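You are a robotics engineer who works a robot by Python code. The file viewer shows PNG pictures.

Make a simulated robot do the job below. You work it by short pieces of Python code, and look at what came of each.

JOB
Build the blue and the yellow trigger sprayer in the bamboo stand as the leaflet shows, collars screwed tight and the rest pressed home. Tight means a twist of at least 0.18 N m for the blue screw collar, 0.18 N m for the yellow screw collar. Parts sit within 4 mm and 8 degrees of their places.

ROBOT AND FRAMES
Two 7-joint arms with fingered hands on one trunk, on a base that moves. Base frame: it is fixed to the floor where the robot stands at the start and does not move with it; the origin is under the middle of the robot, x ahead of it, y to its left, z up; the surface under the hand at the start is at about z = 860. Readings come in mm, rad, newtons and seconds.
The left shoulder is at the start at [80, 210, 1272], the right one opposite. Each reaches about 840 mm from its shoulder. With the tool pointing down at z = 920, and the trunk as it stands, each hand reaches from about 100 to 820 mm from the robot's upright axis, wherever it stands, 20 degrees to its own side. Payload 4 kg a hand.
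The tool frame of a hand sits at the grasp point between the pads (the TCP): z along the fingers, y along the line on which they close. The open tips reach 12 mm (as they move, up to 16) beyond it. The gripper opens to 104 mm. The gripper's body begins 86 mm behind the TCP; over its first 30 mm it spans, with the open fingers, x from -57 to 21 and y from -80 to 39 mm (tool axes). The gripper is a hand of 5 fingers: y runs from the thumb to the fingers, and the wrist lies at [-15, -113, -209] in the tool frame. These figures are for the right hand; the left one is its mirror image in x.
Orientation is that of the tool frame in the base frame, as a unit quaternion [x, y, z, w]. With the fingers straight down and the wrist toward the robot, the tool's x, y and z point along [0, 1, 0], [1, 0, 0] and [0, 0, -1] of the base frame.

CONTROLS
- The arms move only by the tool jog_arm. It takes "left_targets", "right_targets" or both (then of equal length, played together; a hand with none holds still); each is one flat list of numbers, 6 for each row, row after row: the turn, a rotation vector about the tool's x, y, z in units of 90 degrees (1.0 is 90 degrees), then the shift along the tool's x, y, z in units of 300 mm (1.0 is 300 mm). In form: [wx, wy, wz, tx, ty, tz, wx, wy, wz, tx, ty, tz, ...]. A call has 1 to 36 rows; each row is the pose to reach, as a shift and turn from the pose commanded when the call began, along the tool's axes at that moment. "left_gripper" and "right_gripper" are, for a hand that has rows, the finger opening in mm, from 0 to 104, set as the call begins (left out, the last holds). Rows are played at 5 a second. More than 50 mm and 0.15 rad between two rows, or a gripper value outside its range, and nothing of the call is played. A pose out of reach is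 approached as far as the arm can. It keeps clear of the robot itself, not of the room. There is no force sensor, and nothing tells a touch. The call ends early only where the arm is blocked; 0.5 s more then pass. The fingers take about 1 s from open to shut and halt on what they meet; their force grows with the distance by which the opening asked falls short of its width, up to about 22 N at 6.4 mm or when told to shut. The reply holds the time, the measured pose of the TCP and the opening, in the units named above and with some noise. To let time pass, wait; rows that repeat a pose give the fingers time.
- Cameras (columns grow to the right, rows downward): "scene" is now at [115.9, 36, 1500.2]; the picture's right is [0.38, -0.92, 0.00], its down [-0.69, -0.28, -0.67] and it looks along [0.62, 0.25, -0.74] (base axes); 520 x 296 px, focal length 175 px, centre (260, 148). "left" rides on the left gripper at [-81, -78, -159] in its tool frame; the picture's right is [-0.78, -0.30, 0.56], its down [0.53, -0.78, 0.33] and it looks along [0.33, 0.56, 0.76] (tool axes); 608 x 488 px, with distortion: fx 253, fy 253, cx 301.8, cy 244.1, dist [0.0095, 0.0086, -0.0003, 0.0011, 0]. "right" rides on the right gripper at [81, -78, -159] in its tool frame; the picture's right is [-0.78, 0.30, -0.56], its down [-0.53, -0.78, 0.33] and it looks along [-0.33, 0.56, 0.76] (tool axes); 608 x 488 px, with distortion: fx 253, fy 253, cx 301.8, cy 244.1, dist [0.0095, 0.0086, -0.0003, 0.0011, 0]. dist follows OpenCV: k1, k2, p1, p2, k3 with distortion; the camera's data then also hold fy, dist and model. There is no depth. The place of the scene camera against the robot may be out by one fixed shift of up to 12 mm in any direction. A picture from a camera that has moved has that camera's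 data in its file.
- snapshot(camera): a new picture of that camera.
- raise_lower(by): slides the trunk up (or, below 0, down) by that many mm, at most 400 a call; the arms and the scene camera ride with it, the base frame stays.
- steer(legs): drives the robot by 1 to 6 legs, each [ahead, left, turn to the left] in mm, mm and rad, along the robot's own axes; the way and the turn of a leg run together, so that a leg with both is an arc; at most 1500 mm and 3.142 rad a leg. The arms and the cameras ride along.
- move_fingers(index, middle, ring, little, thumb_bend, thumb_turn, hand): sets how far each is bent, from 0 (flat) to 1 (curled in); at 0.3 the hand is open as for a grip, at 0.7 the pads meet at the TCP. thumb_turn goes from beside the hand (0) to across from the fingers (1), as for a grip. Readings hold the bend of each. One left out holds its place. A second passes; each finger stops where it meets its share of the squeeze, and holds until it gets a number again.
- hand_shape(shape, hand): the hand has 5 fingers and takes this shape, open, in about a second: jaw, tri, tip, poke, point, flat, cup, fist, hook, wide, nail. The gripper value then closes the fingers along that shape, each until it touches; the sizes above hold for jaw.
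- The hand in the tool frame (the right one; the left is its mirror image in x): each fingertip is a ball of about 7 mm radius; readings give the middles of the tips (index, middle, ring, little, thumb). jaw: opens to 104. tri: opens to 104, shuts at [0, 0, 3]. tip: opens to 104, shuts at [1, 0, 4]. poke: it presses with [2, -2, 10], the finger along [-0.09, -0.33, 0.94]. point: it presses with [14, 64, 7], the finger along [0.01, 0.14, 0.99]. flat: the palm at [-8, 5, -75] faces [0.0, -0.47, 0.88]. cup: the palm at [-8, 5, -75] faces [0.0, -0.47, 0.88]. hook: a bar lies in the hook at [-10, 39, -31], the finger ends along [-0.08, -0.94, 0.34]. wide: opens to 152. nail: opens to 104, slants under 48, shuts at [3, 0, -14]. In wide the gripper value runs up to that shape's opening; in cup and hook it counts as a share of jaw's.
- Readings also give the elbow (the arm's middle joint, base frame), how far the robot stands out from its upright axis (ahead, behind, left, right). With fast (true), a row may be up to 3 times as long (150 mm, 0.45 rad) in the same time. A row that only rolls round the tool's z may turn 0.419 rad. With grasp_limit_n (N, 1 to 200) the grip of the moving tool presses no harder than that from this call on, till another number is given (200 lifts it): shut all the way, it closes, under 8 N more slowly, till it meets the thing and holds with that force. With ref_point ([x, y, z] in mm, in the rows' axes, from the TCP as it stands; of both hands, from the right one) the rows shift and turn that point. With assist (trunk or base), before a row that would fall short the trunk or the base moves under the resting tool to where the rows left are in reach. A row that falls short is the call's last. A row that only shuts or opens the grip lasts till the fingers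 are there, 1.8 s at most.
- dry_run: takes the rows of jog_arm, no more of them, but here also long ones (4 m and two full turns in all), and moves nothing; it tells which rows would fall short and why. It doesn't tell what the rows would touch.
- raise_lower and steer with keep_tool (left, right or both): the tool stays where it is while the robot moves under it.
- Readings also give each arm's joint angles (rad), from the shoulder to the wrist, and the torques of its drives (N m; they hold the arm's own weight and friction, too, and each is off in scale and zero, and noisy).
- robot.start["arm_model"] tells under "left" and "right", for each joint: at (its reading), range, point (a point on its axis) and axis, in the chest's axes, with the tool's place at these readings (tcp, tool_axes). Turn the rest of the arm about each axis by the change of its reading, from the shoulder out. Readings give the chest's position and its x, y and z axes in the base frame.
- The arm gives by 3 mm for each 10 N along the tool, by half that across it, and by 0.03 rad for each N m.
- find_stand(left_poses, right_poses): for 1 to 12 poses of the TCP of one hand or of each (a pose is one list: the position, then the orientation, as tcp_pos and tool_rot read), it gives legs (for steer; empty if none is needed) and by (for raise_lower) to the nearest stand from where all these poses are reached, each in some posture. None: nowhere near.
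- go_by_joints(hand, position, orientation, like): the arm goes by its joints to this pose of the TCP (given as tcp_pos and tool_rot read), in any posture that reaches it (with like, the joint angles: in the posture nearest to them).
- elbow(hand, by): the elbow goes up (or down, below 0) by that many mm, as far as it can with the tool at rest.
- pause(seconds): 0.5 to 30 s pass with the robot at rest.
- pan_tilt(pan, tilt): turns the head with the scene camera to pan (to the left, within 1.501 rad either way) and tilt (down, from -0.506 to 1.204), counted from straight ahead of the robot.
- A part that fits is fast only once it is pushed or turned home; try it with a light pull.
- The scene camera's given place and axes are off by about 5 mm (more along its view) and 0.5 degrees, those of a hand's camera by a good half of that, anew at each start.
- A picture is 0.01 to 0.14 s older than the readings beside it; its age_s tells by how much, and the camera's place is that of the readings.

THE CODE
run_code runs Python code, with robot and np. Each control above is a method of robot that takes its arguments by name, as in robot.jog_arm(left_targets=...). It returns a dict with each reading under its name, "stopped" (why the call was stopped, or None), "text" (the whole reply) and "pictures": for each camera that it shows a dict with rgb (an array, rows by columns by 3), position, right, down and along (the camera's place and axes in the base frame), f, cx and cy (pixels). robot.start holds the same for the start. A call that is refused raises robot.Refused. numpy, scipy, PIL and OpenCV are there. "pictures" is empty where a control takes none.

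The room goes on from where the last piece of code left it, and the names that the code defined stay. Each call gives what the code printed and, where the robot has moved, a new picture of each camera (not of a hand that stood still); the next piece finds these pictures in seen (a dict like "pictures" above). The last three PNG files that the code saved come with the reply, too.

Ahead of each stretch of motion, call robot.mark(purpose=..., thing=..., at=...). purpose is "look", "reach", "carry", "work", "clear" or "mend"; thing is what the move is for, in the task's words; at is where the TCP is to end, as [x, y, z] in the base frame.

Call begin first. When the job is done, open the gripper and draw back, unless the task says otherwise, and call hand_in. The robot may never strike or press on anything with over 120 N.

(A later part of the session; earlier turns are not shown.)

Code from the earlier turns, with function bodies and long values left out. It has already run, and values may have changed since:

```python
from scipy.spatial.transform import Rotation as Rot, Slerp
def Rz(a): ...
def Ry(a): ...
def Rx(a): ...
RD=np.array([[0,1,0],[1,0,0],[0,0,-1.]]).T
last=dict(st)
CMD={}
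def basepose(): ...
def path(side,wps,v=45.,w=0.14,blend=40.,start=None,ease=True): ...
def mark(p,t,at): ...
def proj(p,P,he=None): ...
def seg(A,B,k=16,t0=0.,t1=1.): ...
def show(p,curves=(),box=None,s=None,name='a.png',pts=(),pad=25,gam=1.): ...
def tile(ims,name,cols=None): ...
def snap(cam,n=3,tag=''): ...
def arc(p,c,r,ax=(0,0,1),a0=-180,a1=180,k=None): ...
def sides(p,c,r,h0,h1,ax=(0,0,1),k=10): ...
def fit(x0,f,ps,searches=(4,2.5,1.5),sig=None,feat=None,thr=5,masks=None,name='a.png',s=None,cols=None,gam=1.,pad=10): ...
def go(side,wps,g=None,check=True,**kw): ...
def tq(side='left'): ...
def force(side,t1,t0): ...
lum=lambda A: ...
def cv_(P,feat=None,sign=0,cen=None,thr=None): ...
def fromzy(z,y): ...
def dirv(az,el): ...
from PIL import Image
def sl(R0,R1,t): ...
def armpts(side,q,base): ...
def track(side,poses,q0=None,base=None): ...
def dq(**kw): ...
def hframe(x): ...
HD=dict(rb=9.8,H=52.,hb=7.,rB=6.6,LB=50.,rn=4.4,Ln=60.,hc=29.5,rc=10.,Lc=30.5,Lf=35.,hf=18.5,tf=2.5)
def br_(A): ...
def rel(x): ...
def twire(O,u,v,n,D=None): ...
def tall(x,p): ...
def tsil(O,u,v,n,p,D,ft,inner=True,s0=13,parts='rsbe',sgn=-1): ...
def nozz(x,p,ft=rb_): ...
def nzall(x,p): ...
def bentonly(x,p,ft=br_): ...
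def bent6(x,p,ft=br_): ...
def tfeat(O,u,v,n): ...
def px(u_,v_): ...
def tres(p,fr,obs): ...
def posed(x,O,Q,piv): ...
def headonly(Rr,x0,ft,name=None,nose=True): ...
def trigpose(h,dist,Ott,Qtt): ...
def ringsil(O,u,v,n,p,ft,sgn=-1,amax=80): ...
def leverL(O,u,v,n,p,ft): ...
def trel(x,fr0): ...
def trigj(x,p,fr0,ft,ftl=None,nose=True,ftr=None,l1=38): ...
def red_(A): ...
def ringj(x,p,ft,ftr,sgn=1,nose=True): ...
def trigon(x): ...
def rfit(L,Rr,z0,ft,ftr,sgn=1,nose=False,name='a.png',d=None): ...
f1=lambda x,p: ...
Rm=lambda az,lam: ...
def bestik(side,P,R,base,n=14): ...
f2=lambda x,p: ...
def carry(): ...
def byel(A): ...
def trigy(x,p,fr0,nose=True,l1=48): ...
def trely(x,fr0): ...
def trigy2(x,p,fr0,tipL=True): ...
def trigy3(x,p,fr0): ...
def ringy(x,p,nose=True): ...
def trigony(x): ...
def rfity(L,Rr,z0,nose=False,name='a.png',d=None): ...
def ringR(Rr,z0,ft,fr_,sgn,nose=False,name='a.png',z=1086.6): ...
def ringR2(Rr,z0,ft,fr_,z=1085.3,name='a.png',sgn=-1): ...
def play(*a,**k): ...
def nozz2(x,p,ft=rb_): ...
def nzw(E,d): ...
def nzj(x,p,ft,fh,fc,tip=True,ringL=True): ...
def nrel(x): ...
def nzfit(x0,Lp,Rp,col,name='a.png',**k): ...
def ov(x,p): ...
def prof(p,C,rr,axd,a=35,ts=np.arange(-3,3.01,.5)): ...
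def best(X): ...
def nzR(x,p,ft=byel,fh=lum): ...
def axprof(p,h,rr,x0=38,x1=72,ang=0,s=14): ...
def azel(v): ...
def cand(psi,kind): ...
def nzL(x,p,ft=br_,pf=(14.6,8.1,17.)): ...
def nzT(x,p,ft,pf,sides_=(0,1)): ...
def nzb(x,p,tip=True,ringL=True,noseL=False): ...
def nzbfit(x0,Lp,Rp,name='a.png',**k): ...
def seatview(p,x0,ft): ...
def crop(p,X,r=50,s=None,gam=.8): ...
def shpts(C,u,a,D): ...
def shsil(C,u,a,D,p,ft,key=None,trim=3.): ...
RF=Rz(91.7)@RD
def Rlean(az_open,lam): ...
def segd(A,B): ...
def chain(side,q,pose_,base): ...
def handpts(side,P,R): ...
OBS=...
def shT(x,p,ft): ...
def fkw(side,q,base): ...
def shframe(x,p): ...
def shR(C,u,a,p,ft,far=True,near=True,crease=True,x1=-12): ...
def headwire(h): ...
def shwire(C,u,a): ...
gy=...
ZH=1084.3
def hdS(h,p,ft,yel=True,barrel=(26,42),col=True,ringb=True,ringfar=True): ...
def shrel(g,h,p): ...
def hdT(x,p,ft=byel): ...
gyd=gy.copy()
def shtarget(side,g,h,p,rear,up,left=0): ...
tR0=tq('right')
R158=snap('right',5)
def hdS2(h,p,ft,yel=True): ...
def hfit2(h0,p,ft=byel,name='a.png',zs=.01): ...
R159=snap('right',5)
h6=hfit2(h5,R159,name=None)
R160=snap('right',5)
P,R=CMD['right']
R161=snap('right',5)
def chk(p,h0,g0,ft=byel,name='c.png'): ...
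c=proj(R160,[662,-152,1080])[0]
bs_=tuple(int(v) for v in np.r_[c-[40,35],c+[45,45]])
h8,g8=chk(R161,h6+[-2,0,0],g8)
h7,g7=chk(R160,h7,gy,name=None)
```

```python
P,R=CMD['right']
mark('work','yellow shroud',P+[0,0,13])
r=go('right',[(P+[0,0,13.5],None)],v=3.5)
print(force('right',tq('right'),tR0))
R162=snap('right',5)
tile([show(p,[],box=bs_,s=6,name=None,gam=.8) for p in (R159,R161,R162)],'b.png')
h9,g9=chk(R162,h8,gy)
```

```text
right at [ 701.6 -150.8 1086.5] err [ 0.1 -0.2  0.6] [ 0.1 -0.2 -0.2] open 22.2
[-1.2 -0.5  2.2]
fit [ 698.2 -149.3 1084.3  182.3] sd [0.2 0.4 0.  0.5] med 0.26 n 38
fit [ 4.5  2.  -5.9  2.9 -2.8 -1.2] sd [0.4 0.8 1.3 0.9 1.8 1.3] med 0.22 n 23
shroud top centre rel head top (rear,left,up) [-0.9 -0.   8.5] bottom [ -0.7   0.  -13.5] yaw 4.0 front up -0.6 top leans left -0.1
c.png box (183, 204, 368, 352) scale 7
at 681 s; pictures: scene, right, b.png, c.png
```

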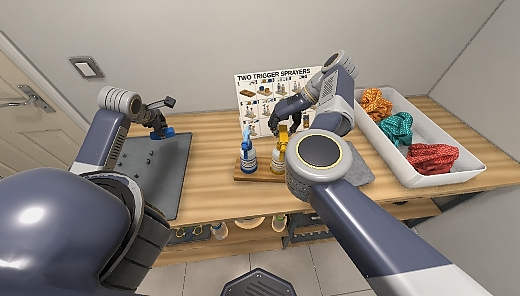

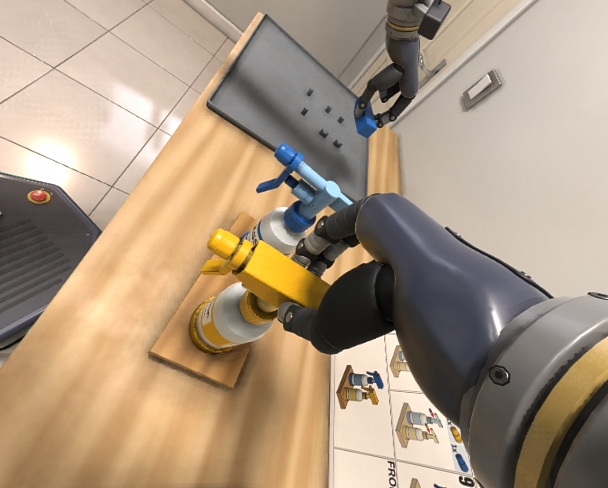

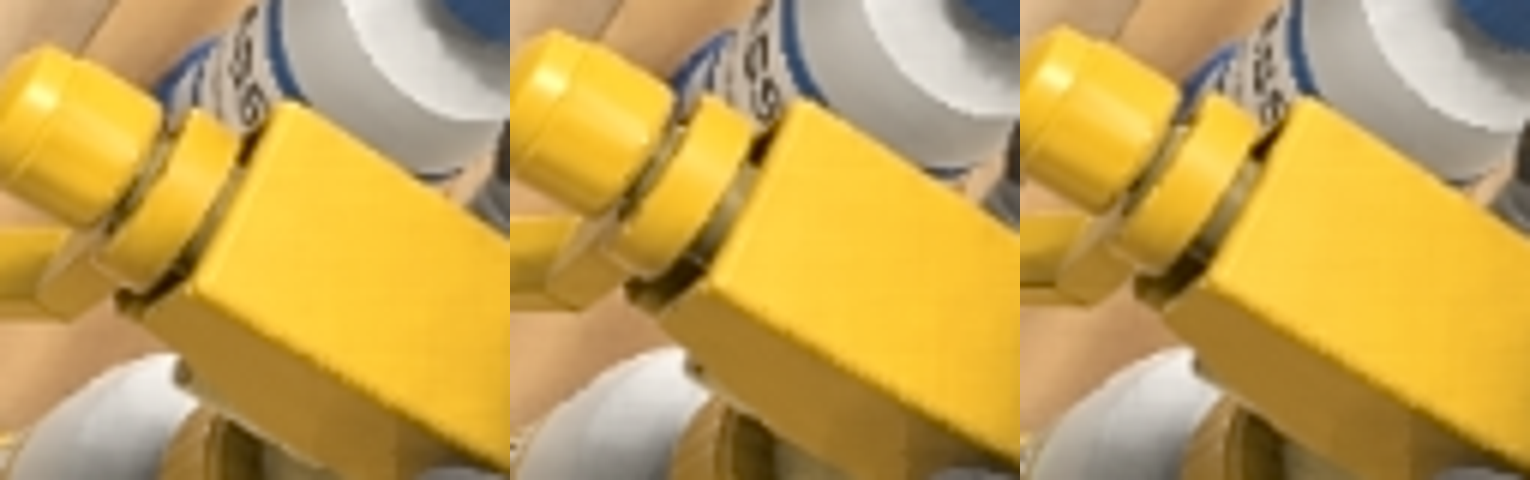

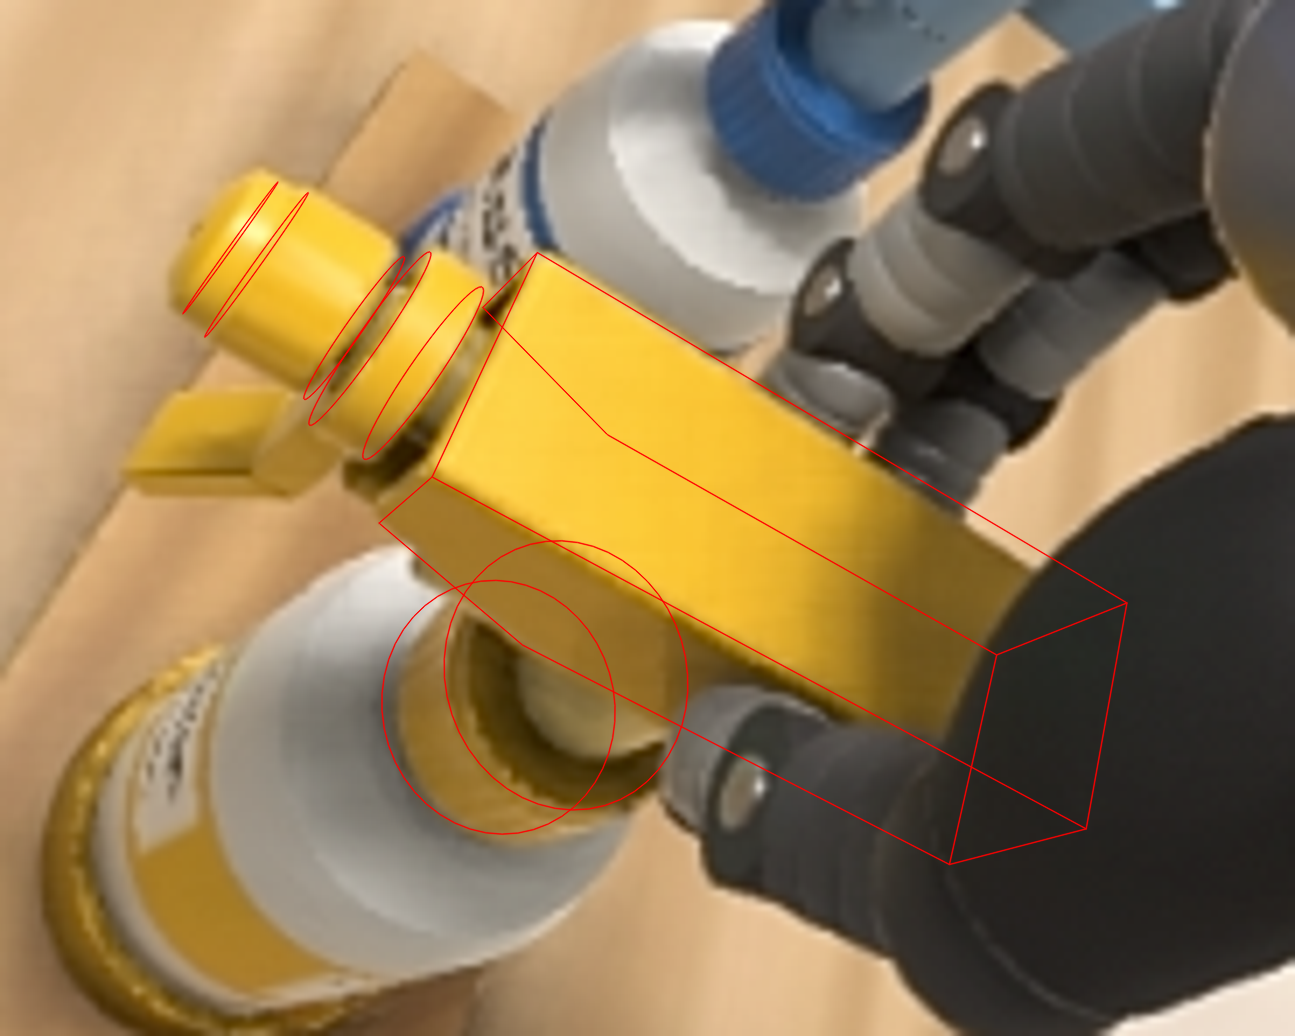

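```python
bx=(180,280,260,365)
A=show(R161,[],box=bx,s=9,name=None); Bq=show(R162,[],box=bx,s=9,name=None)
an=np.dstack([A.mean(-1),Bq.mean(-1),Bq.mean(-1)]).astype(np.uint8)
tile([A,Bq],'a.png'); 
for z in (880,900,930): print(z,proj(R161,[670,-165,z])[0],proj(R162,[670,-165,z])[0])
Image.fromarray(an).save('b.png')
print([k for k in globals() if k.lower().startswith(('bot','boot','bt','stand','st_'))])
```

```text
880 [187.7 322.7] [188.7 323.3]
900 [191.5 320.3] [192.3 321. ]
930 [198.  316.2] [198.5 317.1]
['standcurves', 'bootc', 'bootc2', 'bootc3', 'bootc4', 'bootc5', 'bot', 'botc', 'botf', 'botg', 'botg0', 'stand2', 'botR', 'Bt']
at 681 s; pictures: a.png, b.png
```

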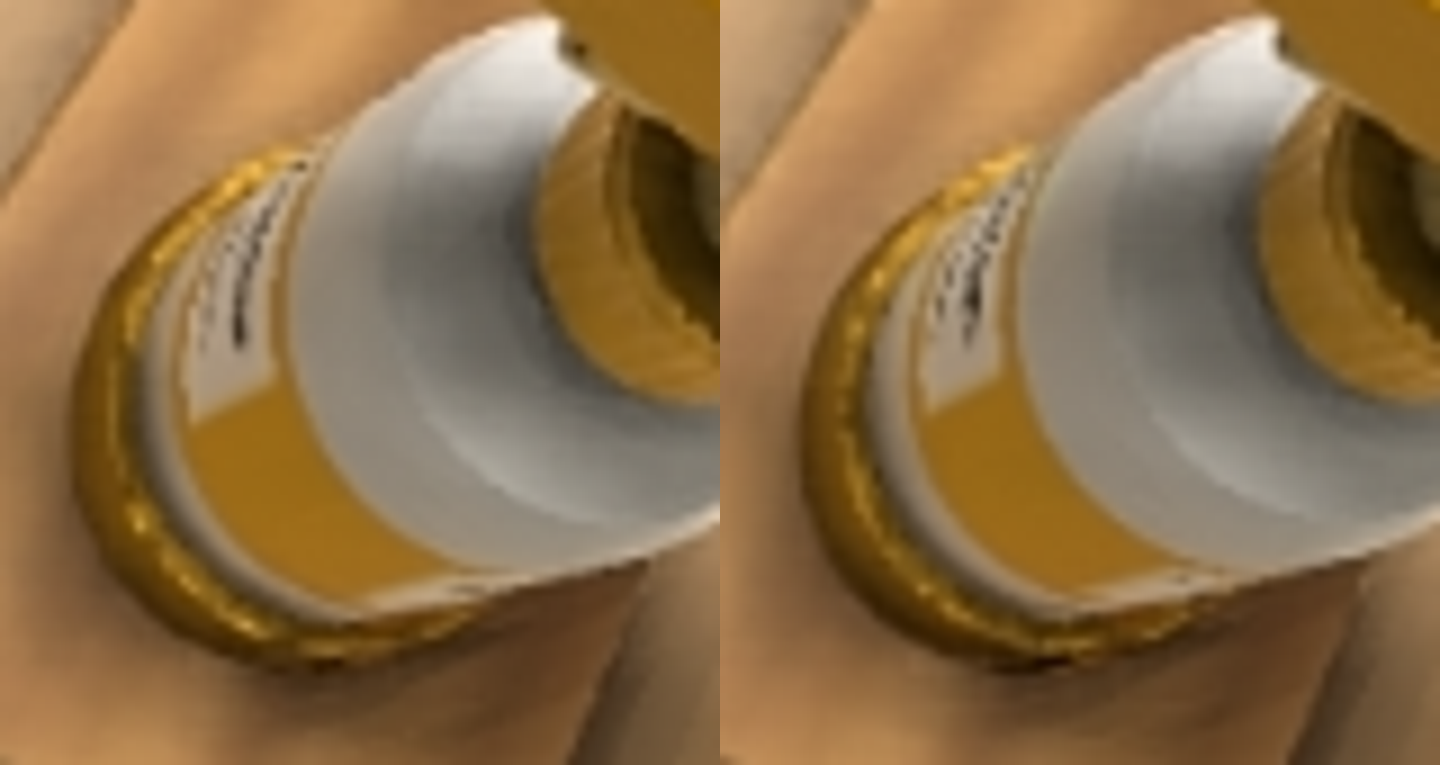

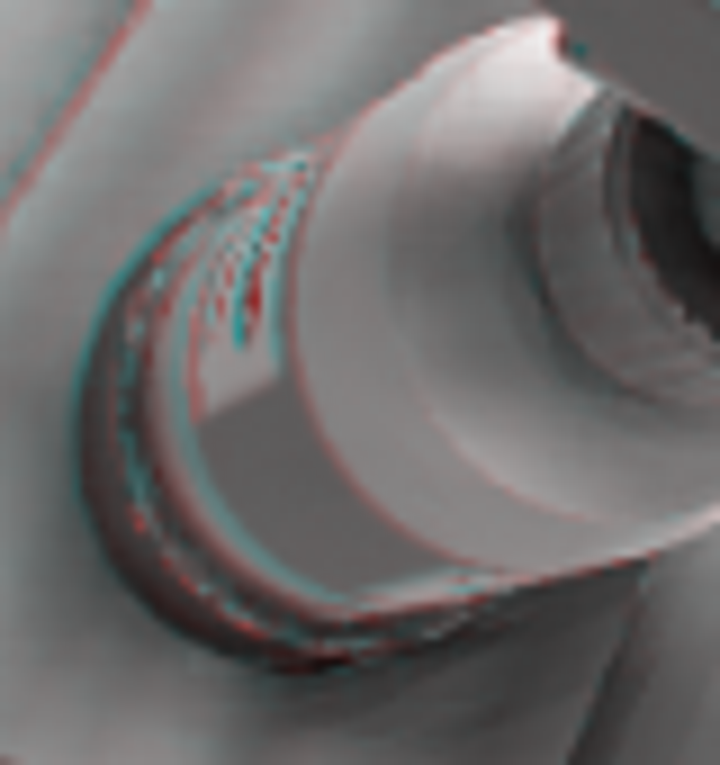

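```python
import linecache,re
ks=sorted([k for k in linecache.cache if re.match(r'code\d+$',k)],key=lambda k:int(k[4:])); print(len(ks))
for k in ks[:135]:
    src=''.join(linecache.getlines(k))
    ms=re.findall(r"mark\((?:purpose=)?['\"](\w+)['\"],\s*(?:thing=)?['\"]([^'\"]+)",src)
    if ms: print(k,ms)
```

```text
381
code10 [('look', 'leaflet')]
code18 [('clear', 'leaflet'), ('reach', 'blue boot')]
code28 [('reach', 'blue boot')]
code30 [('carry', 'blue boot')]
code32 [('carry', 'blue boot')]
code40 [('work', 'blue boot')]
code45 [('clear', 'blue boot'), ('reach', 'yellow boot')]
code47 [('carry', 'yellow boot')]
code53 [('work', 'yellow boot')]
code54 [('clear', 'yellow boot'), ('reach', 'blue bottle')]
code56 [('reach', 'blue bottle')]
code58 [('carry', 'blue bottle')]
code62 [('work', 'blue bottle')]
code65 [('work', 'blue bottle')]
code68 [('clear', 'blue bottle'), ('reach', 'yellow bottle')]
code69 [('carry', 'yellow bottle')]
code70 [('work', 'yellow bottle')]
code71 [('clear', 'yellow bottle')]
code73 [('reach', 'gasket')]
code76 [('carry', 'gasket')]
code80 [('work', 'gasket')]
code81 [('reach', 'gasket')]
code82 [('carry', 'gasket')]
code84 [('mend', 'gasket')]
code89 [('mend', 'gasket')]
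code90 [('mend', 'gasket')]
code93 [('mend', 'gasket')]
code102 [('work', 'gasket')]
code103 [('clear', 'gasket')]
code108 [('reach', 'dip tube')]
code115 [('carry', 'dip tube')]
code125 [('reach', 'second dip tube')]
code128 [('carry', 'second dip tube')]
at 681 s; pictures: none, as the robot has not moved
```

```python
P,R=CMD['right']; Q=Rz(-3.0); ax_=np.array([700.3,-149.6,0])
Pq=ax_+Q@(P-ax_); Rq=Q@R
mark('carry','yellow sprayer',Pq-[0,0,6])
r=play(right=[(P*.5+Pq*.5-[0,0,1],sl(R,Rq,.5)),(Pq-[0,0,3],Rq),(Pq-[0,0,6.5],Rq),(Pq-[0,0,9],Rq)])
print(force('right',tq('right'),tR0))
mark('clear','yellow shroud',Pq+[0,0,30])
pr=[(Pq-[0,0,7],Rq),(Pq-[0,0,6],Rq)]+path('right',[(Pq+[0,0,32],None)],v=12,start=(Pq-[0,0,6],Rq))
r=play(right=pr,rg=46)
R163=snap('right',6)
def shW(x,p,ft,idx=(0,2,3,4,6)):
    Q=Rz(x[3])@Ry(x[4])@Rx(x[5]); o=shR(np.array(x[:3]),Q[:,0],Q[:,2],p,ft,near=True,x1=-25); return [o[i] for i in idx]
hY=fit([699.5,-149.6,ZH,181.7],lambda x,p:hdS2(x,p,byel),[R163],searches=(4,2,1.2),sig=[2,2,.01,2],masks=[None],thr=3,name='a.png',gam=.8,s=7)
sY=fit([699,-149.6,ZH+3,181.7,0,0],lambda x,p:shW(x,p,byel),[R163],searches=(4,2,1.2),sig=[2,2,.3,2,1,1],masks=[None],thr=3,name='b.png',gam=.8,s=7)
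```

```text
right at [ 700.9 -150.1 1080.9] err [-0.6  0.5  4. ] [ 0.1 -0.2  0. ] open 22.3
[-1.  -0.9 -7.7]
right at [ 700.5 -151.8 1118.3] err [-1.  -1.2  0.4] [-0.1 -0.3  0. ] open 46.1
fit [ 700.5 -149.9 1084.3  181. ] sd [0.3 0.6 0.  0.6] med 0.21 n 36
fit [ 700.2 -149.2 1087.3  181.9    0.2    3.5] sd [0.3 0.3 0.3 0.8 1.2 1.4] med 0.19 n 35
at 684 s; pictures: scene, right, a.png, b.png
```

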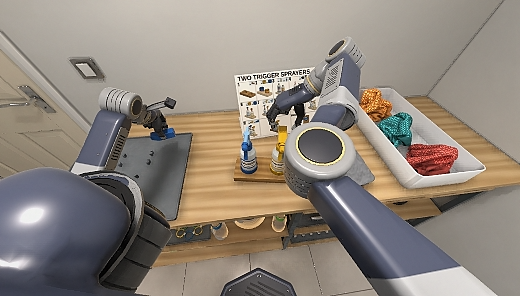

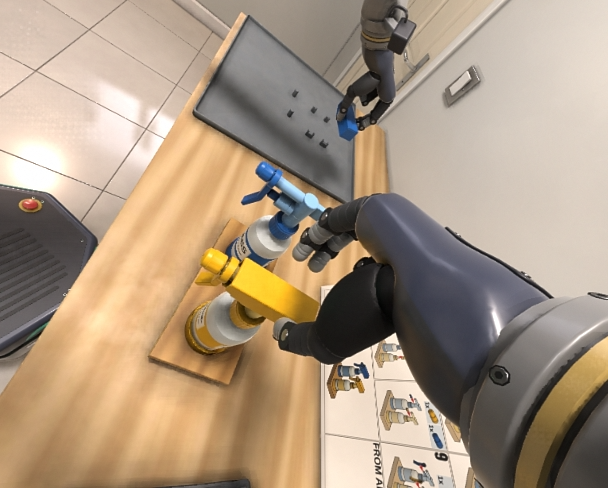

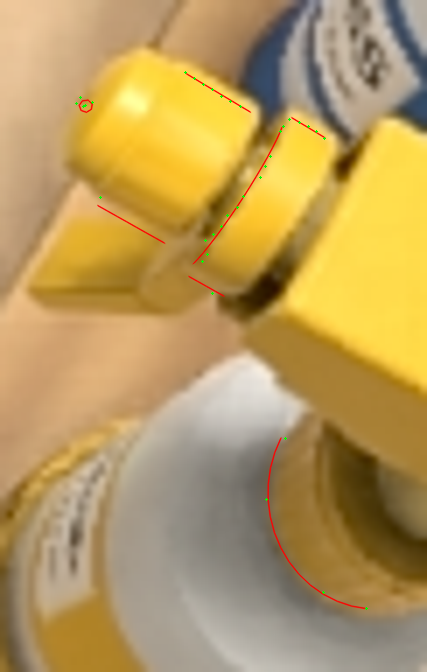

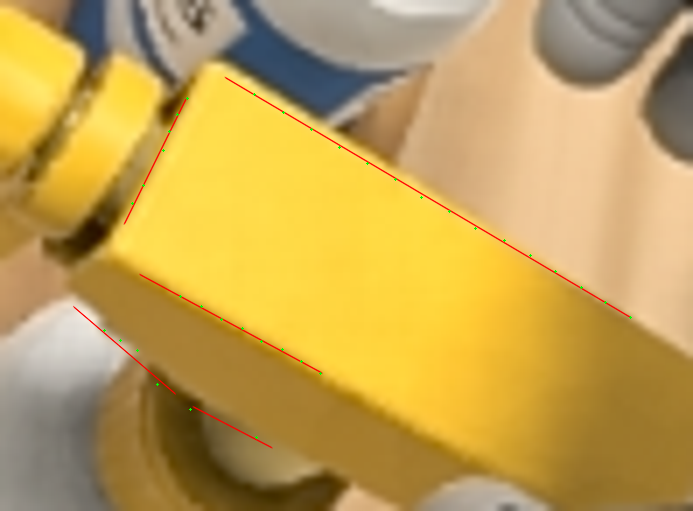

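```python
def hdB(x,p):
    h=np.r_[x[:2],ZH,x[2],0,0]; T,e,s,a=hframe(h); B=T-a*HD['hb']
    o=[cv_(q,br_,-1,B+e*58) for q in sides(p,B,8.8,53.5,62,e,k=8)]
    sb=sides(p,B,6.5,14,41,e,k=14); kf=0 if sb[0][0][1]>sb[1][0][1] else 1
    o+=[cv_(sb[kf],br_,-1,B+e*30),cv_(arc(p,B+e*43.6,10.4,e,a0=-50,a1=50),lum,1,B+e*70),cv_(arc(p,T,10,a,a0=130,a1=230),br_,-1,T),cv_(arc(p,T,10,a,a0=-50,a1=50),lum,-1,T)]
    return o
hB=fit([697,-27.5,183],hdB,[R163,R160,R158],searches=(5,3,1.5),sig=[4,4,4],masks=[None]*3,thr=3,name='a.png',gam=.8)
print(np.round(last['left_joint angles'],2),np.round(last['right_joint angles'],2))
bF=basepose(); print(bF)
```

```text
fit [694.  -27.3 182.1] sd [0.2 0.3 0.4] med 0.2 n 139
[-1.5 -1.   2.   1.7  0.7 -1.5  0.5] [-0.8  1.6  1.4  0.7 -0.8 -1.9 -1.7]
(162.9, -120.6, np.float64(-16.157409822689214), 1265.8)
at 684 s; pictures: a.png
```

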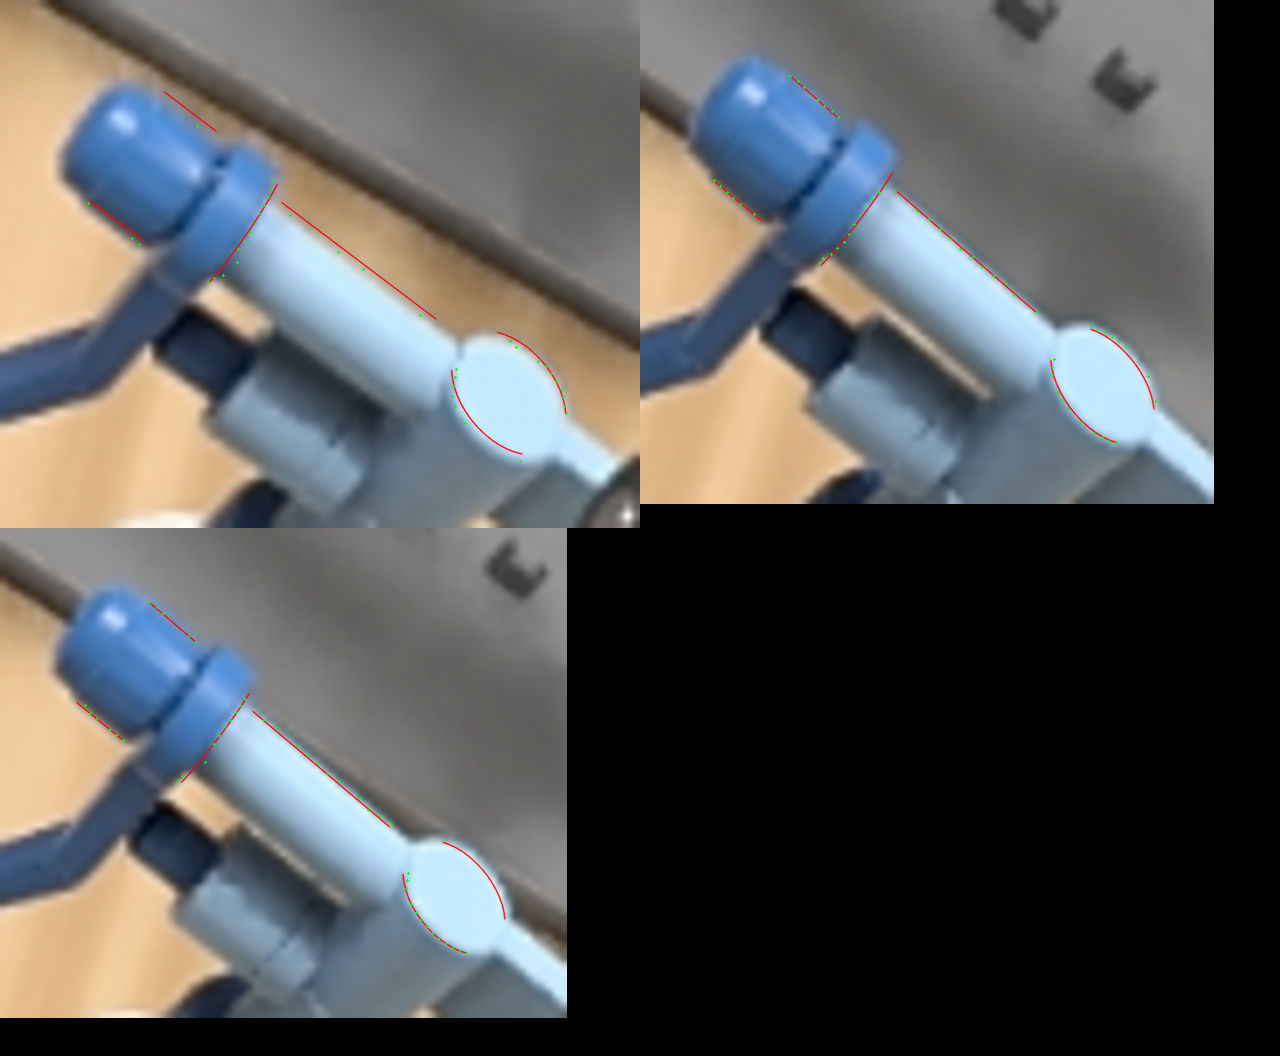

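```python
qA=np.array(last['left_joint angles']); rgL=np.array(robot.start['arm_model']['left']['range'])
Pr,Rr=CMD['right']; PRw=np.array([600,-430,1120.]); RRw=Rz(30)@RD
prw=path('right',[(Pr+[-10,-40,15],sl(Rr,RRw,.1)),(PRw,RRw)],v=42,blend=20); print(dq(right=prw)); qRw=track('right',prw)[-1][0]
def lin(q0,q1,n=12): return [q0+(q1-q0)*t for t in np.linspace(0,1,n)]
def rep(qs):
    for q in qs:
        P,R=fkw('left',q,bF); A=armpts('left',q,bF)
        print(np.round(P),'z',np.round(azel(R[:,2])),'elb',np.round(A[3]),'wr',np.round(A[5]),'spr',int(np.linalg.norm(handpts('left',P,R)[:,None]-OBS[None],axis=2).min()),'R',int(segd(chain('left',q,(P,R),bF),chain('right',qRw,(PRw,RRw),bF))))
PE=np.array([690,110,1150.]); RE=Rz(80)@RD
qE,e_=track('left',[(PE,RE)],q0=[-1.,1.5,1.5,1.6,-1.8,-1.4,1.0],base=bF)[0]; print(np.round(qE,2),np.abs(e_).max())
from scipy.optimize import minimize
def cost(qm):
    c=np.sum((qm-(qA+qE)/2)**2)
    for q in lin(qA,qm,6)+lin(qm,qE,6):
        P,R=fkw('left',q,bF); c+=(max(0,1015-P[2])/10)**2+(max(0,110-P[1])/10)**2+(max(0,P[0]-770)/10)**2
    return c
so=minimize(cost,(qA+qE)/2,bounds=[(a+.15,b-.15) for a,b in rgL]); qM=so.x; print(np.round(qM,2),so.fun)
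rep(lin(qA,qM,6)); print(); rep(lin(qM,qE,7))
```

```text
every row is in reach
[-0.7  1.6  1.3  1.7 -2.  -1.4  0.7] 1.9064894930214793e-05
[-1.1 -0.1  1.7  2.3 -0.9 -1.1  0.6] 0.7700158276373842
[ 714.  297. 1034.] z [ 58. -90.] elb [ 345.  303. 1097.] wr [ 604.  261. 1243.] spr 245 R 309
[ 701.  312. 1014.] z [ 62. -79.] elb [ 318.  274. 1057.] wr [ 578.  235. 1204.] spr 218 R 309
[ 689.  316. 1020.] z [ 60. -69.] elb [ 297.  236. 1023.] wr [ 551.  204. 1180.] spr 196 R 309
[ 673.  314. 1050.] z [ 59. -57.] elb [282. 191. 997.] wr [ 525.  171. 1171.] spr 178 R 309
[ 647.  312. 1100.] z [ 60. -46.] elb [274. 140. 978.] wr [ 501.  140. 1176.] spr 172 R 309
[ 604.  313. 1162.] z [ 64. -35.] elb [276.  88. 968.] wr [ 476.  114. 1191.] spr 186 R 309

[ 604.  313. 1162.] z [ 64. -35.] elb [276.  88. 968.] wr [ 476.  114. 1191.] spr 186 R 309
[ 596.  299. 1084.] z [ 73. -48.] elb [294.   5. 971.] wr [ 503.   96. 1166.] spr 158 R 306
[ 599.  258. 1030.] z [ 82. -60.] elb [322. -72. 997.] wr [ 536.   66. 1157.] spr 127 R 281
[ 614.  203. 1009.] z [ 93. -70.] elb [ 357. -135. 1044.] wr [ 572.   33. 1171.] spr 97 R 226
[ 640.  152. 1025.] z [104. -78.] elb [ 394. -179. 1108.] wr [ 608.    5. 1211.] spr 83 R 156
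[ 669.  118. 1075.] z [118. -84.] elb [ 427. -201. 1185.] wr [ 639.   -7. 1275.] spr 86 R 81
[ 690.  110. 1150.] z [-73. -90.] elb [ 452. -201. 1269.] wr [ 656.    1. 1359.] spr 127 R 9
at 684 s; pictures: scene
```

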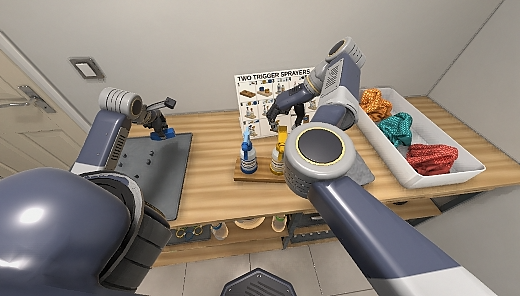

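```python
PRw=np.array([470,-580,1120.]); RRw=Rz(-5)@RD
prw=path('right',[(Pr+[-10,-40,15],sl(Rr,RRw,.1)),([590,-400,1140],sl(Rr,RRw,.6)),(PRw,RRw)],v=45,blend=30); print(len(prw),dq(right=prw)); qRw=track('right',prw)[-1][0]; print(np.round(armpts('right',qRw,bF)[3]))
HB_=np.array([697,-27,1135.]); qH=track('left',[(HB_,RF)],q0=qE,base=bF)[0][0]; print(np.round(qH,2))
def cost(qv):
    c=np.sum(((qv-(qA*.3+qH*.7))*np.array([1,3,1,1,1,1,1]))**2)
    Pe=fkw('left',qv,bF)[0]
    for q in lin(qA,qv,9):
        P,R=fkw('left',q,bF); c+=(max(0,1005-P[2])/10)**2+(max(0,170-P[1])/10)**2+(max(0,P[0]-770)/10)**2
    return c
so=minimize(cost,(qA*.3+qH*.7),bounds=[(a+.2,b-.2) for a,b in rgL]); qV=so.x; print(np.round(qV,2),so.fun)
rep(lin(qA,qV,7)); PV,RV=fkw('left',qV,bF)
pv=path('left',[(HB_+[-15,90,15],sl(RV,RF,.75)),(HB_,RF)],start=(PV,RV),v=40); tv_=track('left',pv,q0=qV,base=bF); print(len(pv),max(np.abs(e).max() for q,e in tv_)); rep([q for q,e in tv_[::2]]); print(np.round(tv_[-1][0],2))
```

```text
14 every row is in reach
[ 483. -318. 1275.]
[-0.8  1.5  1.2  1.4 -2.1 -1.7  1.2]
[-1.1  0.6  2.1  2.4 -1.6 -1.   1.1] 2.0953046784811
[ 714.  297. 1034.] z [ 58. -90.] elb [ 345.  303. 1097.] wr [ 604.  261. 1243.] spr 245 R 391
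[ 698.  328. 1009.] z [ 32. -80.] elb [ 316.  253. 1037.] wr [ 571.  250. 1196.] spr 242 R 391
[ 664.  355. 1003.] z [ 42. -71.] elb [295. 186. 994.] wr [ 539.  230. 1164.] spr 246 R 391
[ 609.  375. 1011.] z [ 55. -63.] elb [284. 108. 970.] wr [ 509.  205. 1145.] spr 253 R 391
[ 536.  383. 1029.] z [ 70. -56.] elb [287.  26. 968.] wr [ 482.  178. 1138.] spr 261 R 390
[ 451.  374. 1053.] z [ 88. -50.] elb [301. -53. 987.] wr [ 457.  153. 1141.] spr 258 R 365
[ 366.  348. 1083.] z [108. -46.] elb [ 327. -121. 1027.] wr [ 435.  130. 1152.] spr 262 R 315
15 0.00022617223391042498
[ 379.  335. 1086.] z [108. -47.] elb [ 326. -123. 1028.] wr [ 446.  119. 1161.] spr 250 R 313
[ 434.  286. 1098.] z [106. -53.] elb [ 339. -133. 1038.] wr [ 489.   75. 1195.] spr 210 R 300
[ 489.  237. 1109.] z [104. -58.] elb [ 365. -157. 1067.] wr [ 532.   34. 1228.] spr 189 R 267
[ 544.  187. 1121.] z [103. -64.] elb [ 387. -178. 1103.] wr [ 576.   -4. 1260.] spr 148 R 225
[ 599.  138. 1132.] z [101. -70.] elb [ 408. -192. 1140.] wr [ 620.  -40. 1290.] spr 119 R 187
[ 654.   88. 1144.] z [100. -76.] elb [ 430. -197. 1177.] wr [ 664.  -73. 1319.] spr 97 R 158
[ 688.   27. 1144.] z [ 98. -83.] elb [ 433. -204. 1206.] wr [ 686. -111. 1338.] spr 63 R 136
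[ 697.  -27. 1135.] z [-119.  -90.] elb [ 421. -212. 1219.] wr [ 685. -141. 1344.] spr 60 R 123
[-0.8  1.4  1.1  1.4 -2.  -1.8  1.2]
at 684 s; pictures: scene
```

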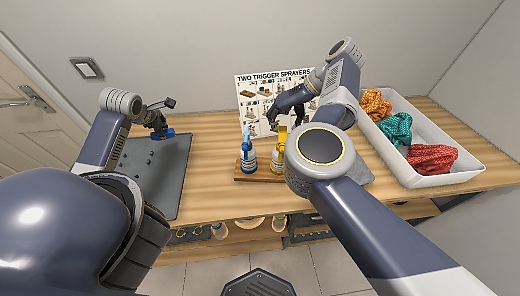

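```python
def cost(qv):
    c=np.sum(((qv-(qA*.35+qH*.65))*np.array([.5,3,1,1,1,1,1]))**2)
    for q in lin(qA,qv,9):
        P,R=fkw('left',q,bF); El=armpts('left',q,bF)[3]
        c+=(max(0,1005-P[2])/10)**2+(max(0,180-P[1])/10)**2+(max(0,P[0]-770)/10)**2+(max(0,520-P[0])/20)**2+(max(0,225-np.hypot(El[0]-bF[0],El[1]-bF[1]))/10)**2
    return c
so=minimize(cost,qV,bounds=[(a+.2,b-.2) for a,b in rgL]); qV=so.x; print(np.round(qV,2),so.fun)
rep(lin(qA,qV,7)); PV,RV=fkw('left',qV,bF); print(azel(RV[:,1]))
pv=path('left',[(HB_+[-15,90,15],sl(RV,RF,.75)),(HB_,RF)],start=(PV,RV),v=40); tv_=track('left',pv,q0=qV,base=bF); print(len(pv),max(np.abs(e).max() for q,e in tv_)); rep([q for q,e in tv_[::2]]); print(np.round(tv_[-1][0],2))
import inspect; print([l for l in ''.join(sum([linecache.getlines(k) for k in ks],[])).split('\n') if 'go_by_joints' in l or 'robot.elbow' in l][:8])
```

```text
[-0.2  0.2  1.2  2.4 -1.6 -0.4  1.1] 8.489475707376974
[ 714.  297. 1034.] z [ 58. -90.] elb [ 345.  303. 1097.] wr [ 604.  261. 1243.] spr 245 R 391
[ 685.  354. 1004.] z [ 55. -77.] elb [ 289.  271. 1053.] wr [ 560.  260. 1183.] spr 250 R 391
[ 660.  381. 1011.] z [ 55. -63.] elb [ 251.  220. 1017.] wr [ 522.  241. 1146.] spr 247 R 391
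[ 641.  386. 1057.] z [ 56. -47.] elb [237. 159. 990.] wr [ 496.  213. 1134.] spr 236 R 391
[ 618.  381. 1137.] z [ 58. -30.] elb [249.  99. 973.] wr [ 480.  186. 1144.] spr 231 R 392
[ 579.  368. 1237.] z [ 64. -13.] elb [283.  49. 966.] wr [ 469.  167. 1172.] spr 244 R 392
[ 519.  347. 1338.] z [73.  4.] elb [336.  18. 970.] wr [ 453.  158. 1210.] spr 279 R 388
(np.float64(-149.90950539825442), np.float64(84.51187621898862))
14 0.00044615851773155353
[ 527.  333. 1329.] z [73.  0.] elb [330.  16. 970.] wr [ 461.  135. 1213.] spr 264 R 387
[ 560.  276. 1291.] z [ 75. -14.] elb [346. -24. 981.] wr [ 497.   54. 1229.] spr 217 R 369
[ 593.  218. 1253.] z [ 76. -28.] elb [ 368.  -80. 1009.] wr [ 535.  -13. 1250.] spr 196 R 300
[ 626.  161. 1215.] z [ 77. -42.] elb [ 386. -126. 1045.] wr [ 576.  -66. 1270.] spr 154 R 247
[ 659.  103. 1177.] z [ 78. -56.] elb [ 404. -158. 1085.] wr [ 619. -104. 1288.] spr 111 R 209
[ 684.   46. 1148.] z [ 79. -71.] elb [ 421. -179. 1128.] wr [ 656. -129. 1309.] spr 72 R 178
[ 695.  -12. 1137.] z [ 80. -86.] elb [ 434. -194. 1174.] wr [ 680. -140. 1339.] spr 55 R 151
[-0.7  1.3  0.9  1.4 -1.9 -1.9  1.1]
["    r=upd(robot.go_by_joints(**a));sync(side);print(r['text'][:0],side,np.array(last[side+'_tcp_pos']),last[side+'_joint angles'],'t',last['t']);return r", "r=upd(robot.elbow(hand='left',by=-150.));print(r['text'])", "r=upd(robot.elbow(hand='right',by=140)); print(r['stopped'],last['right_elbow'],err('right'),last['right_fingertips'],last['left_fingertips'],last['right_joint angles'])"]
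at 684 s; pictures: none, as the robot has not moved
```

```python
def cost(qv):
    qs=lin(qA,qv,8); PR=[fkw('left',q,bF) for q in qs]; c=0
    for (P,R),(P2,R2) in zip(PR,PR[1:]+[(HB_,RF)]): c+=np.linalg.norm(P2-P)/45+Rot.from_matrix(R.T@R2).magnitude()/.25
    for q,(P,R) in zip(qs,PR):
        A=armpts('left',q,bF)
        c+=(max(0,1010-P[2])/10)**2+(max(0,190-P[1])/10)**2+(max(0,P[0]-790)/10)**2+(max(0,1040-A[5][2])/10)**2+(max(0,90-A[5][1])/10)**2
    return c+np.sum((qv-qH)**2)*.5
bd=[(a+.2,b-.2) for a,b in rgL]; bd[0]=(-.45,.5); bd[1]=(.3,1.2)
so=minimize(cost,qV,bounds=bd); qV=so.x; print(np.round(qV,2),so.fun)
rep(lin(qA,qV,7)); PV,RV=fkw('left',qV,bF); print(azel(RV[:,1]))
pv=path('left',[(HB_+[-10,80,15],sl(RV,RF,.75)),(HB_,RF)],start=(PV,RV),v=40); tv_=track('left',pv,q0=qV,base=bF); print(len(pv),max(np.abs(e).max() for q,e in tv_)); rep([q for q,e in tv_[::2]]); print(np.round(tv_[-1][0],2))
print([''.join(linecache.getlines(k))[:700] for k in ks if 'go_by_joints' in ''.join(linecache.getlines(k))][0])
```

```text
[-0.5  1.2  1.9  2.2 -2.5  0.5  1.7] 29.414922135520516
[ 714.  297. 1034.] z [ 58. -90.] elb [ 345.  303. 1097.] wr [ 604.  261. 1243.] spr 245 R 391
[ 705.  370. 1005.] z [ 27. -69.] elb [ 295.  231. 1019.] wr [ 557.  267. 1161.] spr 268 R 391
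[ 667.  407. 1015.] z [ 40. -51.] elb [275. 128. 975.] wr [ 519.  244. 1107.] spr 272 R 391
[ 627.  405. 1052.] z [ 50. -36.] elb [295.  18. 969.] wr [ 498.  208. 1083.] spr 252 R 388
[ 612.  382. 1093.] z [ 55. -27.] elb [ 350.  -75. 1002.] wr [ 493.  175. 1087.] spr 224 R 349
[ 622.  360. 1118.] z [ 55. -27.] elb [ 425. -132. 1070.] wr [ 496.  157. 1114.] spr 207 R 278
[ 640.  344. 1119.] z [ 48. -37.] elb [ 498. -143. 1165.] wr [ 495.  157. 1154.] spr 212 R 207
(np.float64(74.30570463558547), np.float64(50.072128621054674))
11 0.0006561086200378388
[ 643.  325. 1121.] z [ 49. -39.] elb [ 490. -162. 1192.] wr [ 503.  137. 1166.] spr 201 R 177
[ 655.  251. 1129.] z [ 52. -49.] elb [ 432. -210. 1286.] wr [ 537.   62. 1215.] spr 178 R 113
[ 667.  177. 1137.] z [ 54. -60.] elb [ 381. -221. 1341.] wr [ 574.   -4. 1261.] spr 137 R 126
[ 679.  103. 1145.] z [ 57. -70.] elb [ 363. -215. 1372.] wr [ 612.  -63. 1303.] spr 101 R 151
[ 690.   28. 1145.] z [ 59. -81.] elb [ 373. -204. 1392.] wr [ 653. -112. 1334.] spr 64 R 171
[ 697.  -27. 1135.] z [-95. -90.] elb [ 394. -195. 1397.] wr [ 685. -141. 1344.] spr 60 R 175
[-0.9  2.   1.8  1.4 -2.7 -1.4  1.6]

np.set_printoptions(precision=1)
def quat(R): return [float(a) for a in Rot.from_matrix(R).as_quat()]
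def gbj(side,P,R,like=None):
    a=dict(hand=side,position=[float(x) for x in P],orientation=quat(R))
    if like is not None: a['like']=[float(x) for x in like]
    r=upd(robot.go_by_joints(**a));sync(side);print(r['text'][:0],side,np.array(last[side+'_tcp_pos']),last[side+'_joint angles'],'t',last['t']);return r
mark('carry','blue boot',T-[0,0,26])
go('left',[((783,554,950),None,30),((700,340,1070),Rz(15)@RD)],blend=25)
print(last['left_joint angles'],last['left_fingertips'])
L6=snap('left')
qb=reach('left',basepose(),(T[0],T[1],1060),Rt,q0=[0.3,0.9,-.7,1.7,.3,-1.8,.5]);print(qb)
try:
at 684 s; pictures: none, as the robot has not moved
```

```python
bd[1]=(.5,1.0); bd[5]=(-1.7,-.55); bd[4]=(-2.,1.)
so=minimize(cost,np.array([-.4,.8,1.3,2.1,-1.5,-.7,1.]),bounds=bd); qV=so.x; print(np.round(qV,2),so.fun)
rep(lin(qA,qV,7)); PV,RV=fkw('left',qV,bF); print(azel(RV[:,1]))
pv=path('left',[(HB_+[-10,80,15],sl(RV,RF,.75)),(HB_,RF)],start=(PV,RV),v=40); tv_=track('left',pv,q0=qV,base=bF); print(len(pv),max(np.abs(e).max() for q,e in tv_)); rep([q for q,e in tv_[::2]]); print(np.round(tv_[-1][0],2))
```

```text
[-0.5  0.5  2.4  2.4  0.6 -1.  -0.2] 33.32381778220861
[ 714.  297. 1034.] z [ 58. -90.] elb [ 345.  303. 1097.] wr [ 604.  261. 1243.] spr 245 R 391
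[ 679.  299. 1008.] z [-44. -80.] elb [ 297.  257. 1040.] wr [ 547.  284. 1206.] spr 257 R 391
[ 649.  303. 1002.] z [-32. -70.] elb [269. 191. 998.] wr [ 489.  290. 1178.] spr 270 R 391
[ 619.  315. 1011.] z [-18. -61.] elb [268. 115. 973.] wr [ 435.  282. 1158.] spr 286 R 391
[ 584.  334. 1030.] z [ -4. -52.] elb [293.  41. 966.] wr [ 388.  262. 1146.] spr 304 R 391
[ 536.  356. 1051.] z [ 12. -45.] elb [343. -19. 979.] wr [ 352.  234. 1141.] spr 321 R 378
[ 476.  373. 1072.] z [ 28. -39.] elb [ 408.  -56. 1010.] wr [ 327.  201. 1143.] spr 339 R 355
(np.float64(92.50105471886535), np.float64(27.380509357667723))
13 0.00760321534957965
[ 487.  357. 1076.] z [ 28. -41.] elb [ 417.  -74. 1023.] wr [ 341.  186. 1154.] spr 322 R 341
[ 531.  293. 1090.] z [ 29. -49.] elb [ 435. -161. 1112.] wr [ 400.  125. 1197.] spr 258 R 228
[ 572.  228. 1107.] z [ 30. -57.] elb [ 399. -223. 1302.] wr [ 458.   65. 1240.] spr 193 R 106
[ 614.  163. 1123.] z [ 30. -64.] elb [ 351. -189. 1429.] wr [ 521.    9. 1279.] spr 141 R 211
[ 657.   99. 1139.] z [ 31. -72.] elb [ 348. -189. 1430.] wr [ 586.  -46. 1315.] spr 103 R 212
[ 689.   30. 1145.] z [ 32. -81.] elb [ 372. -181. 1433.] wr [ 646. -100. 1340.] spr 66 R 208
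[ 697.  -27. 1135.] z [-46. -90.] elb [ 398. -176. 1426.] wr [ 685. -141. 1344.] spr 60 R 198
[-0.8  2.1  2.   1.4  0.3  1.4 -1.4]
at 684 s; pictures: none, as the robot has not moved
```

```python
bd[4]=(-2.,-1.0); bd[2]=(.3,1.6); bd[1]=(.6,1.1)
so=minimize(cost,np.array([-.4,.8,1.3,2.1,-1.5,-.7,1.]),bounds=bd); qV=so.x; print(np.round(qV,2),so.fun)
rep(lin(qA,qV,7)); PV,RV=fkw('left',qV,bF); print(azel(RV[:,1]))
pv=path('left',[(HB_+[-10,80,15],sl(RV,RF,.75)),(HB_,RF)],start=(PV,RV),v=40); tv_=track('left',pv,q0=qV,base=bF); print(len(pv),max(np.abs(e).max() for q,e in tv_)); rep([q for q,e in tv_[::2]]); print(np.round(tv_[-1][0],2))
```

```text
[-0.5  0.6  1.6  2.4 -1.9 -0.6  1.1] 38.86976874595619
[ 714.  297. 1034.] z [ 58. -90.] elb [ 345.  303. 1097.] wr [ 604.  261. 1243.] spr 245 R 391
[ 684.  354. 1001.] z [ 50. -77.] elb [ 296.  255. 1038.] wr [ 560.  259. 1182.] spr 252 R 391
[ 646.  389. 1006.] z [ 57. -64.] elb [268. 186. 995.] wr [ 523.  238. 1145.] spr 257 R 391
[ 600.  407. 1045.] z [ 65. -50.] elb [267. 106. 971.] wr [ 497.  211. 1134.] spr 260 R 391
[ 542.  414. 1110.] z [ 75. -37.] elb [295.  29. 967.] wr [ 480.  187. 1144.] spr 270 R 390
[ 469.  410. 1183.] z [ 89. -26.] elb [347. -32. 984.] wr [ 465.  172. 1170.] spr 275 R 373
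[ 385.  392. 1251.] z [105. -18.] elb [ 414.  -69. 1019.] wr [ 445.  166. 1204.] spr 296 R 345
(np.float64(129.96671941084318), np.float64(70.76583582566292))
15 0.00024107639317169857
[ 398.  377. 1246.] z [104. -20.] elb [ 409.  -84. 1025.] wr [ 456.  149. 1210.] spr 281 R 334
[ 450.  319. 1229.] z [103. -29.] elb [ 391. -130. 1051.] wr [ 498.   86. 1231.] spr 231 R 293
[ 502.  261. 1212.] z [101. -38.] elb [ 384. -162. 1081.] wr [ 541.   29. 1252.] spr 204 R 252
[ 553.  203. 1195.] z [100. -48.] elb [ 387. -185. 1114.] wr [ 582.  -21. 1272.] spr 178 R 211
[ 605.  145. 1177.] z [ 98. -57.] elb [ 397. -200. 1148.] wr [ 624.  -64. 1291.] spr 141 R 175
[ 657.   87. 1160.] z [ 97. -66.] elb [ 413. -207. 1182.] wr [ 667. -102. 1306.] spr 99 R 148
[ 690.   24. 1145.] z [ 96. -78.] elb [ 421. -212. 1217.] wr [ 688. -130. 1327.] spr 61 R 124
[ 697.  -27. 1135.] z [168. -90.] elb [ 413. -219. 1243.] wr [ 685. -141. 1344.] spr 60 R 109
[-0.8  1.5  1.2  1.4 -2.1 -1.7  1.2]
at 684 s; pictures: none, as the robot has not moved
```

```python
Pl,Rl=CMD['left']
def Rv(az,el): return fromzy(dirv(az,el),dirv(az,el+90))
res=[]
for (X,az,el) in [((640,330,1100),50,-40),((640,300,1130),60,-30),((700,250,1100),40,-35),((680,220,1130),20,-30),((720,330,1060),45,-50),((620,360,1150),70,-25),((760,260,1100),30,-45)]:
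    RVv=Rv(az,el)
    pl=path('left',[(X,RVv),(HB_+[-10,90,20],sl(RVv,RF,.7)),(HB_,RF)],v=40,blend=25)
    pr=(prw+[prw[-1]]*30)[:len(pl)]
    print(X,az,el,len(pl),dq(left=pl,right=pr)[:200])
```

```text
(640, 330, 1100) 50 -40 18 every row is in reach
(640, 300, 1130) 60 -30 19 every row is in reach
(700, 250, 1100) 40 -35 18 every row is in reach
(680, 220, 1130) 20 -30 20 every row is in reach
(720, 330, 1060) 45 -50 16 left hand would fall short: row 10, 11, 12, 13, 14, 15, 16 (row 10: joint 1, 6 at its end (1 is at the shoulder); short by 38.0 mm and 0.105 rad; the last pose is in reach with the trunk moved by 50.0
(620, 360, 1150) 70 -25 21 left hand would fall short: row 13, 14, 15, 16, 17, 18, 19, 20, 21 (row 13: joint 1, 6 at its end (1 is at the shoulder); short by 15.0 mm and 0.035 rad; the last pose is in reach with the trunk moved
(760, 260, 1100) 30 -45 16 left hand would fall short: row 9, 10, 11, 12, 13, 14, 15, 16 (row 9: joint 1, 2 at its end (1 is at the shoulder); short by 10.0 mm and 0.035 rad; the last pose is in reach with the trunk moved by 50
at 684 s; pictures: scene
```

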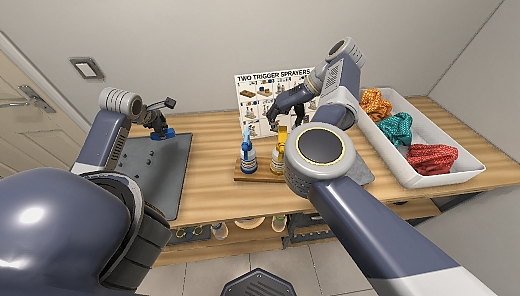

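```python
RVv=Rv(40,-35); HB_=np.array([697,-27.3,1135.]); RFb=Rz(92)@RD
pl=path('left',[((700,255,1105),RVv),(HB_+[-8,90,22],sl(RVv,RFb,.7)),(HB_,RFb)],v=40,blend=25)
pr=(prw+[prw[-1]]*30)[:len(pl)]
OBS=np.vstack([OBS,seg([660,-150,1085],[740,-149,1085],8)])
print([int(np.linalg.norm(handpts('left',*q)[:,None]-OBS[None],axis=2).min()) for q in pl])
ext=path('left',[(HB_-[0,0,65],None)],start=pl[-1],v=15)
t=dq(left=pl+ext,right=pr+[pr[-1]]*len(ext)); print(len(pl),t)
if 'short' not in t:
    mark('carry','blue shroud',HB_)
    r=play(left=pl,right=pr)
    print(last['left_elbow'],last['right_elbow'],np.round(last['left_joint angles'],2),np.round(last['right_joint angles'],2))
    L186=snap('left',6)
```

```text
[235, 218, 201, 184, 167, 151, 135, 117, 112, 121, 113, 108, 100, 95, 81, 62, 57, 60]
18 every row is in reach
left at [ 697.5  -27.6 1134.8] err [ 0.5 -0.3 -0.2] [ 0.1  0.  -0.1] open 21.6
right at [ 469.9 -580.8 1119.4] err [-0.1 -0.8 -0.6] [ 0.3 -0.   0.1] open 46.1
[422.0, -208.3, 1212.3] [472.9, -306.9, 1330.5] [-0.8  1.4  1.1  1.4 -2.  -1.8  1.2] [-0.3  1.8  1.4  1.9 -1.2 -1.8 -1.8]
at 689 s; pictures: scene, right, left
```

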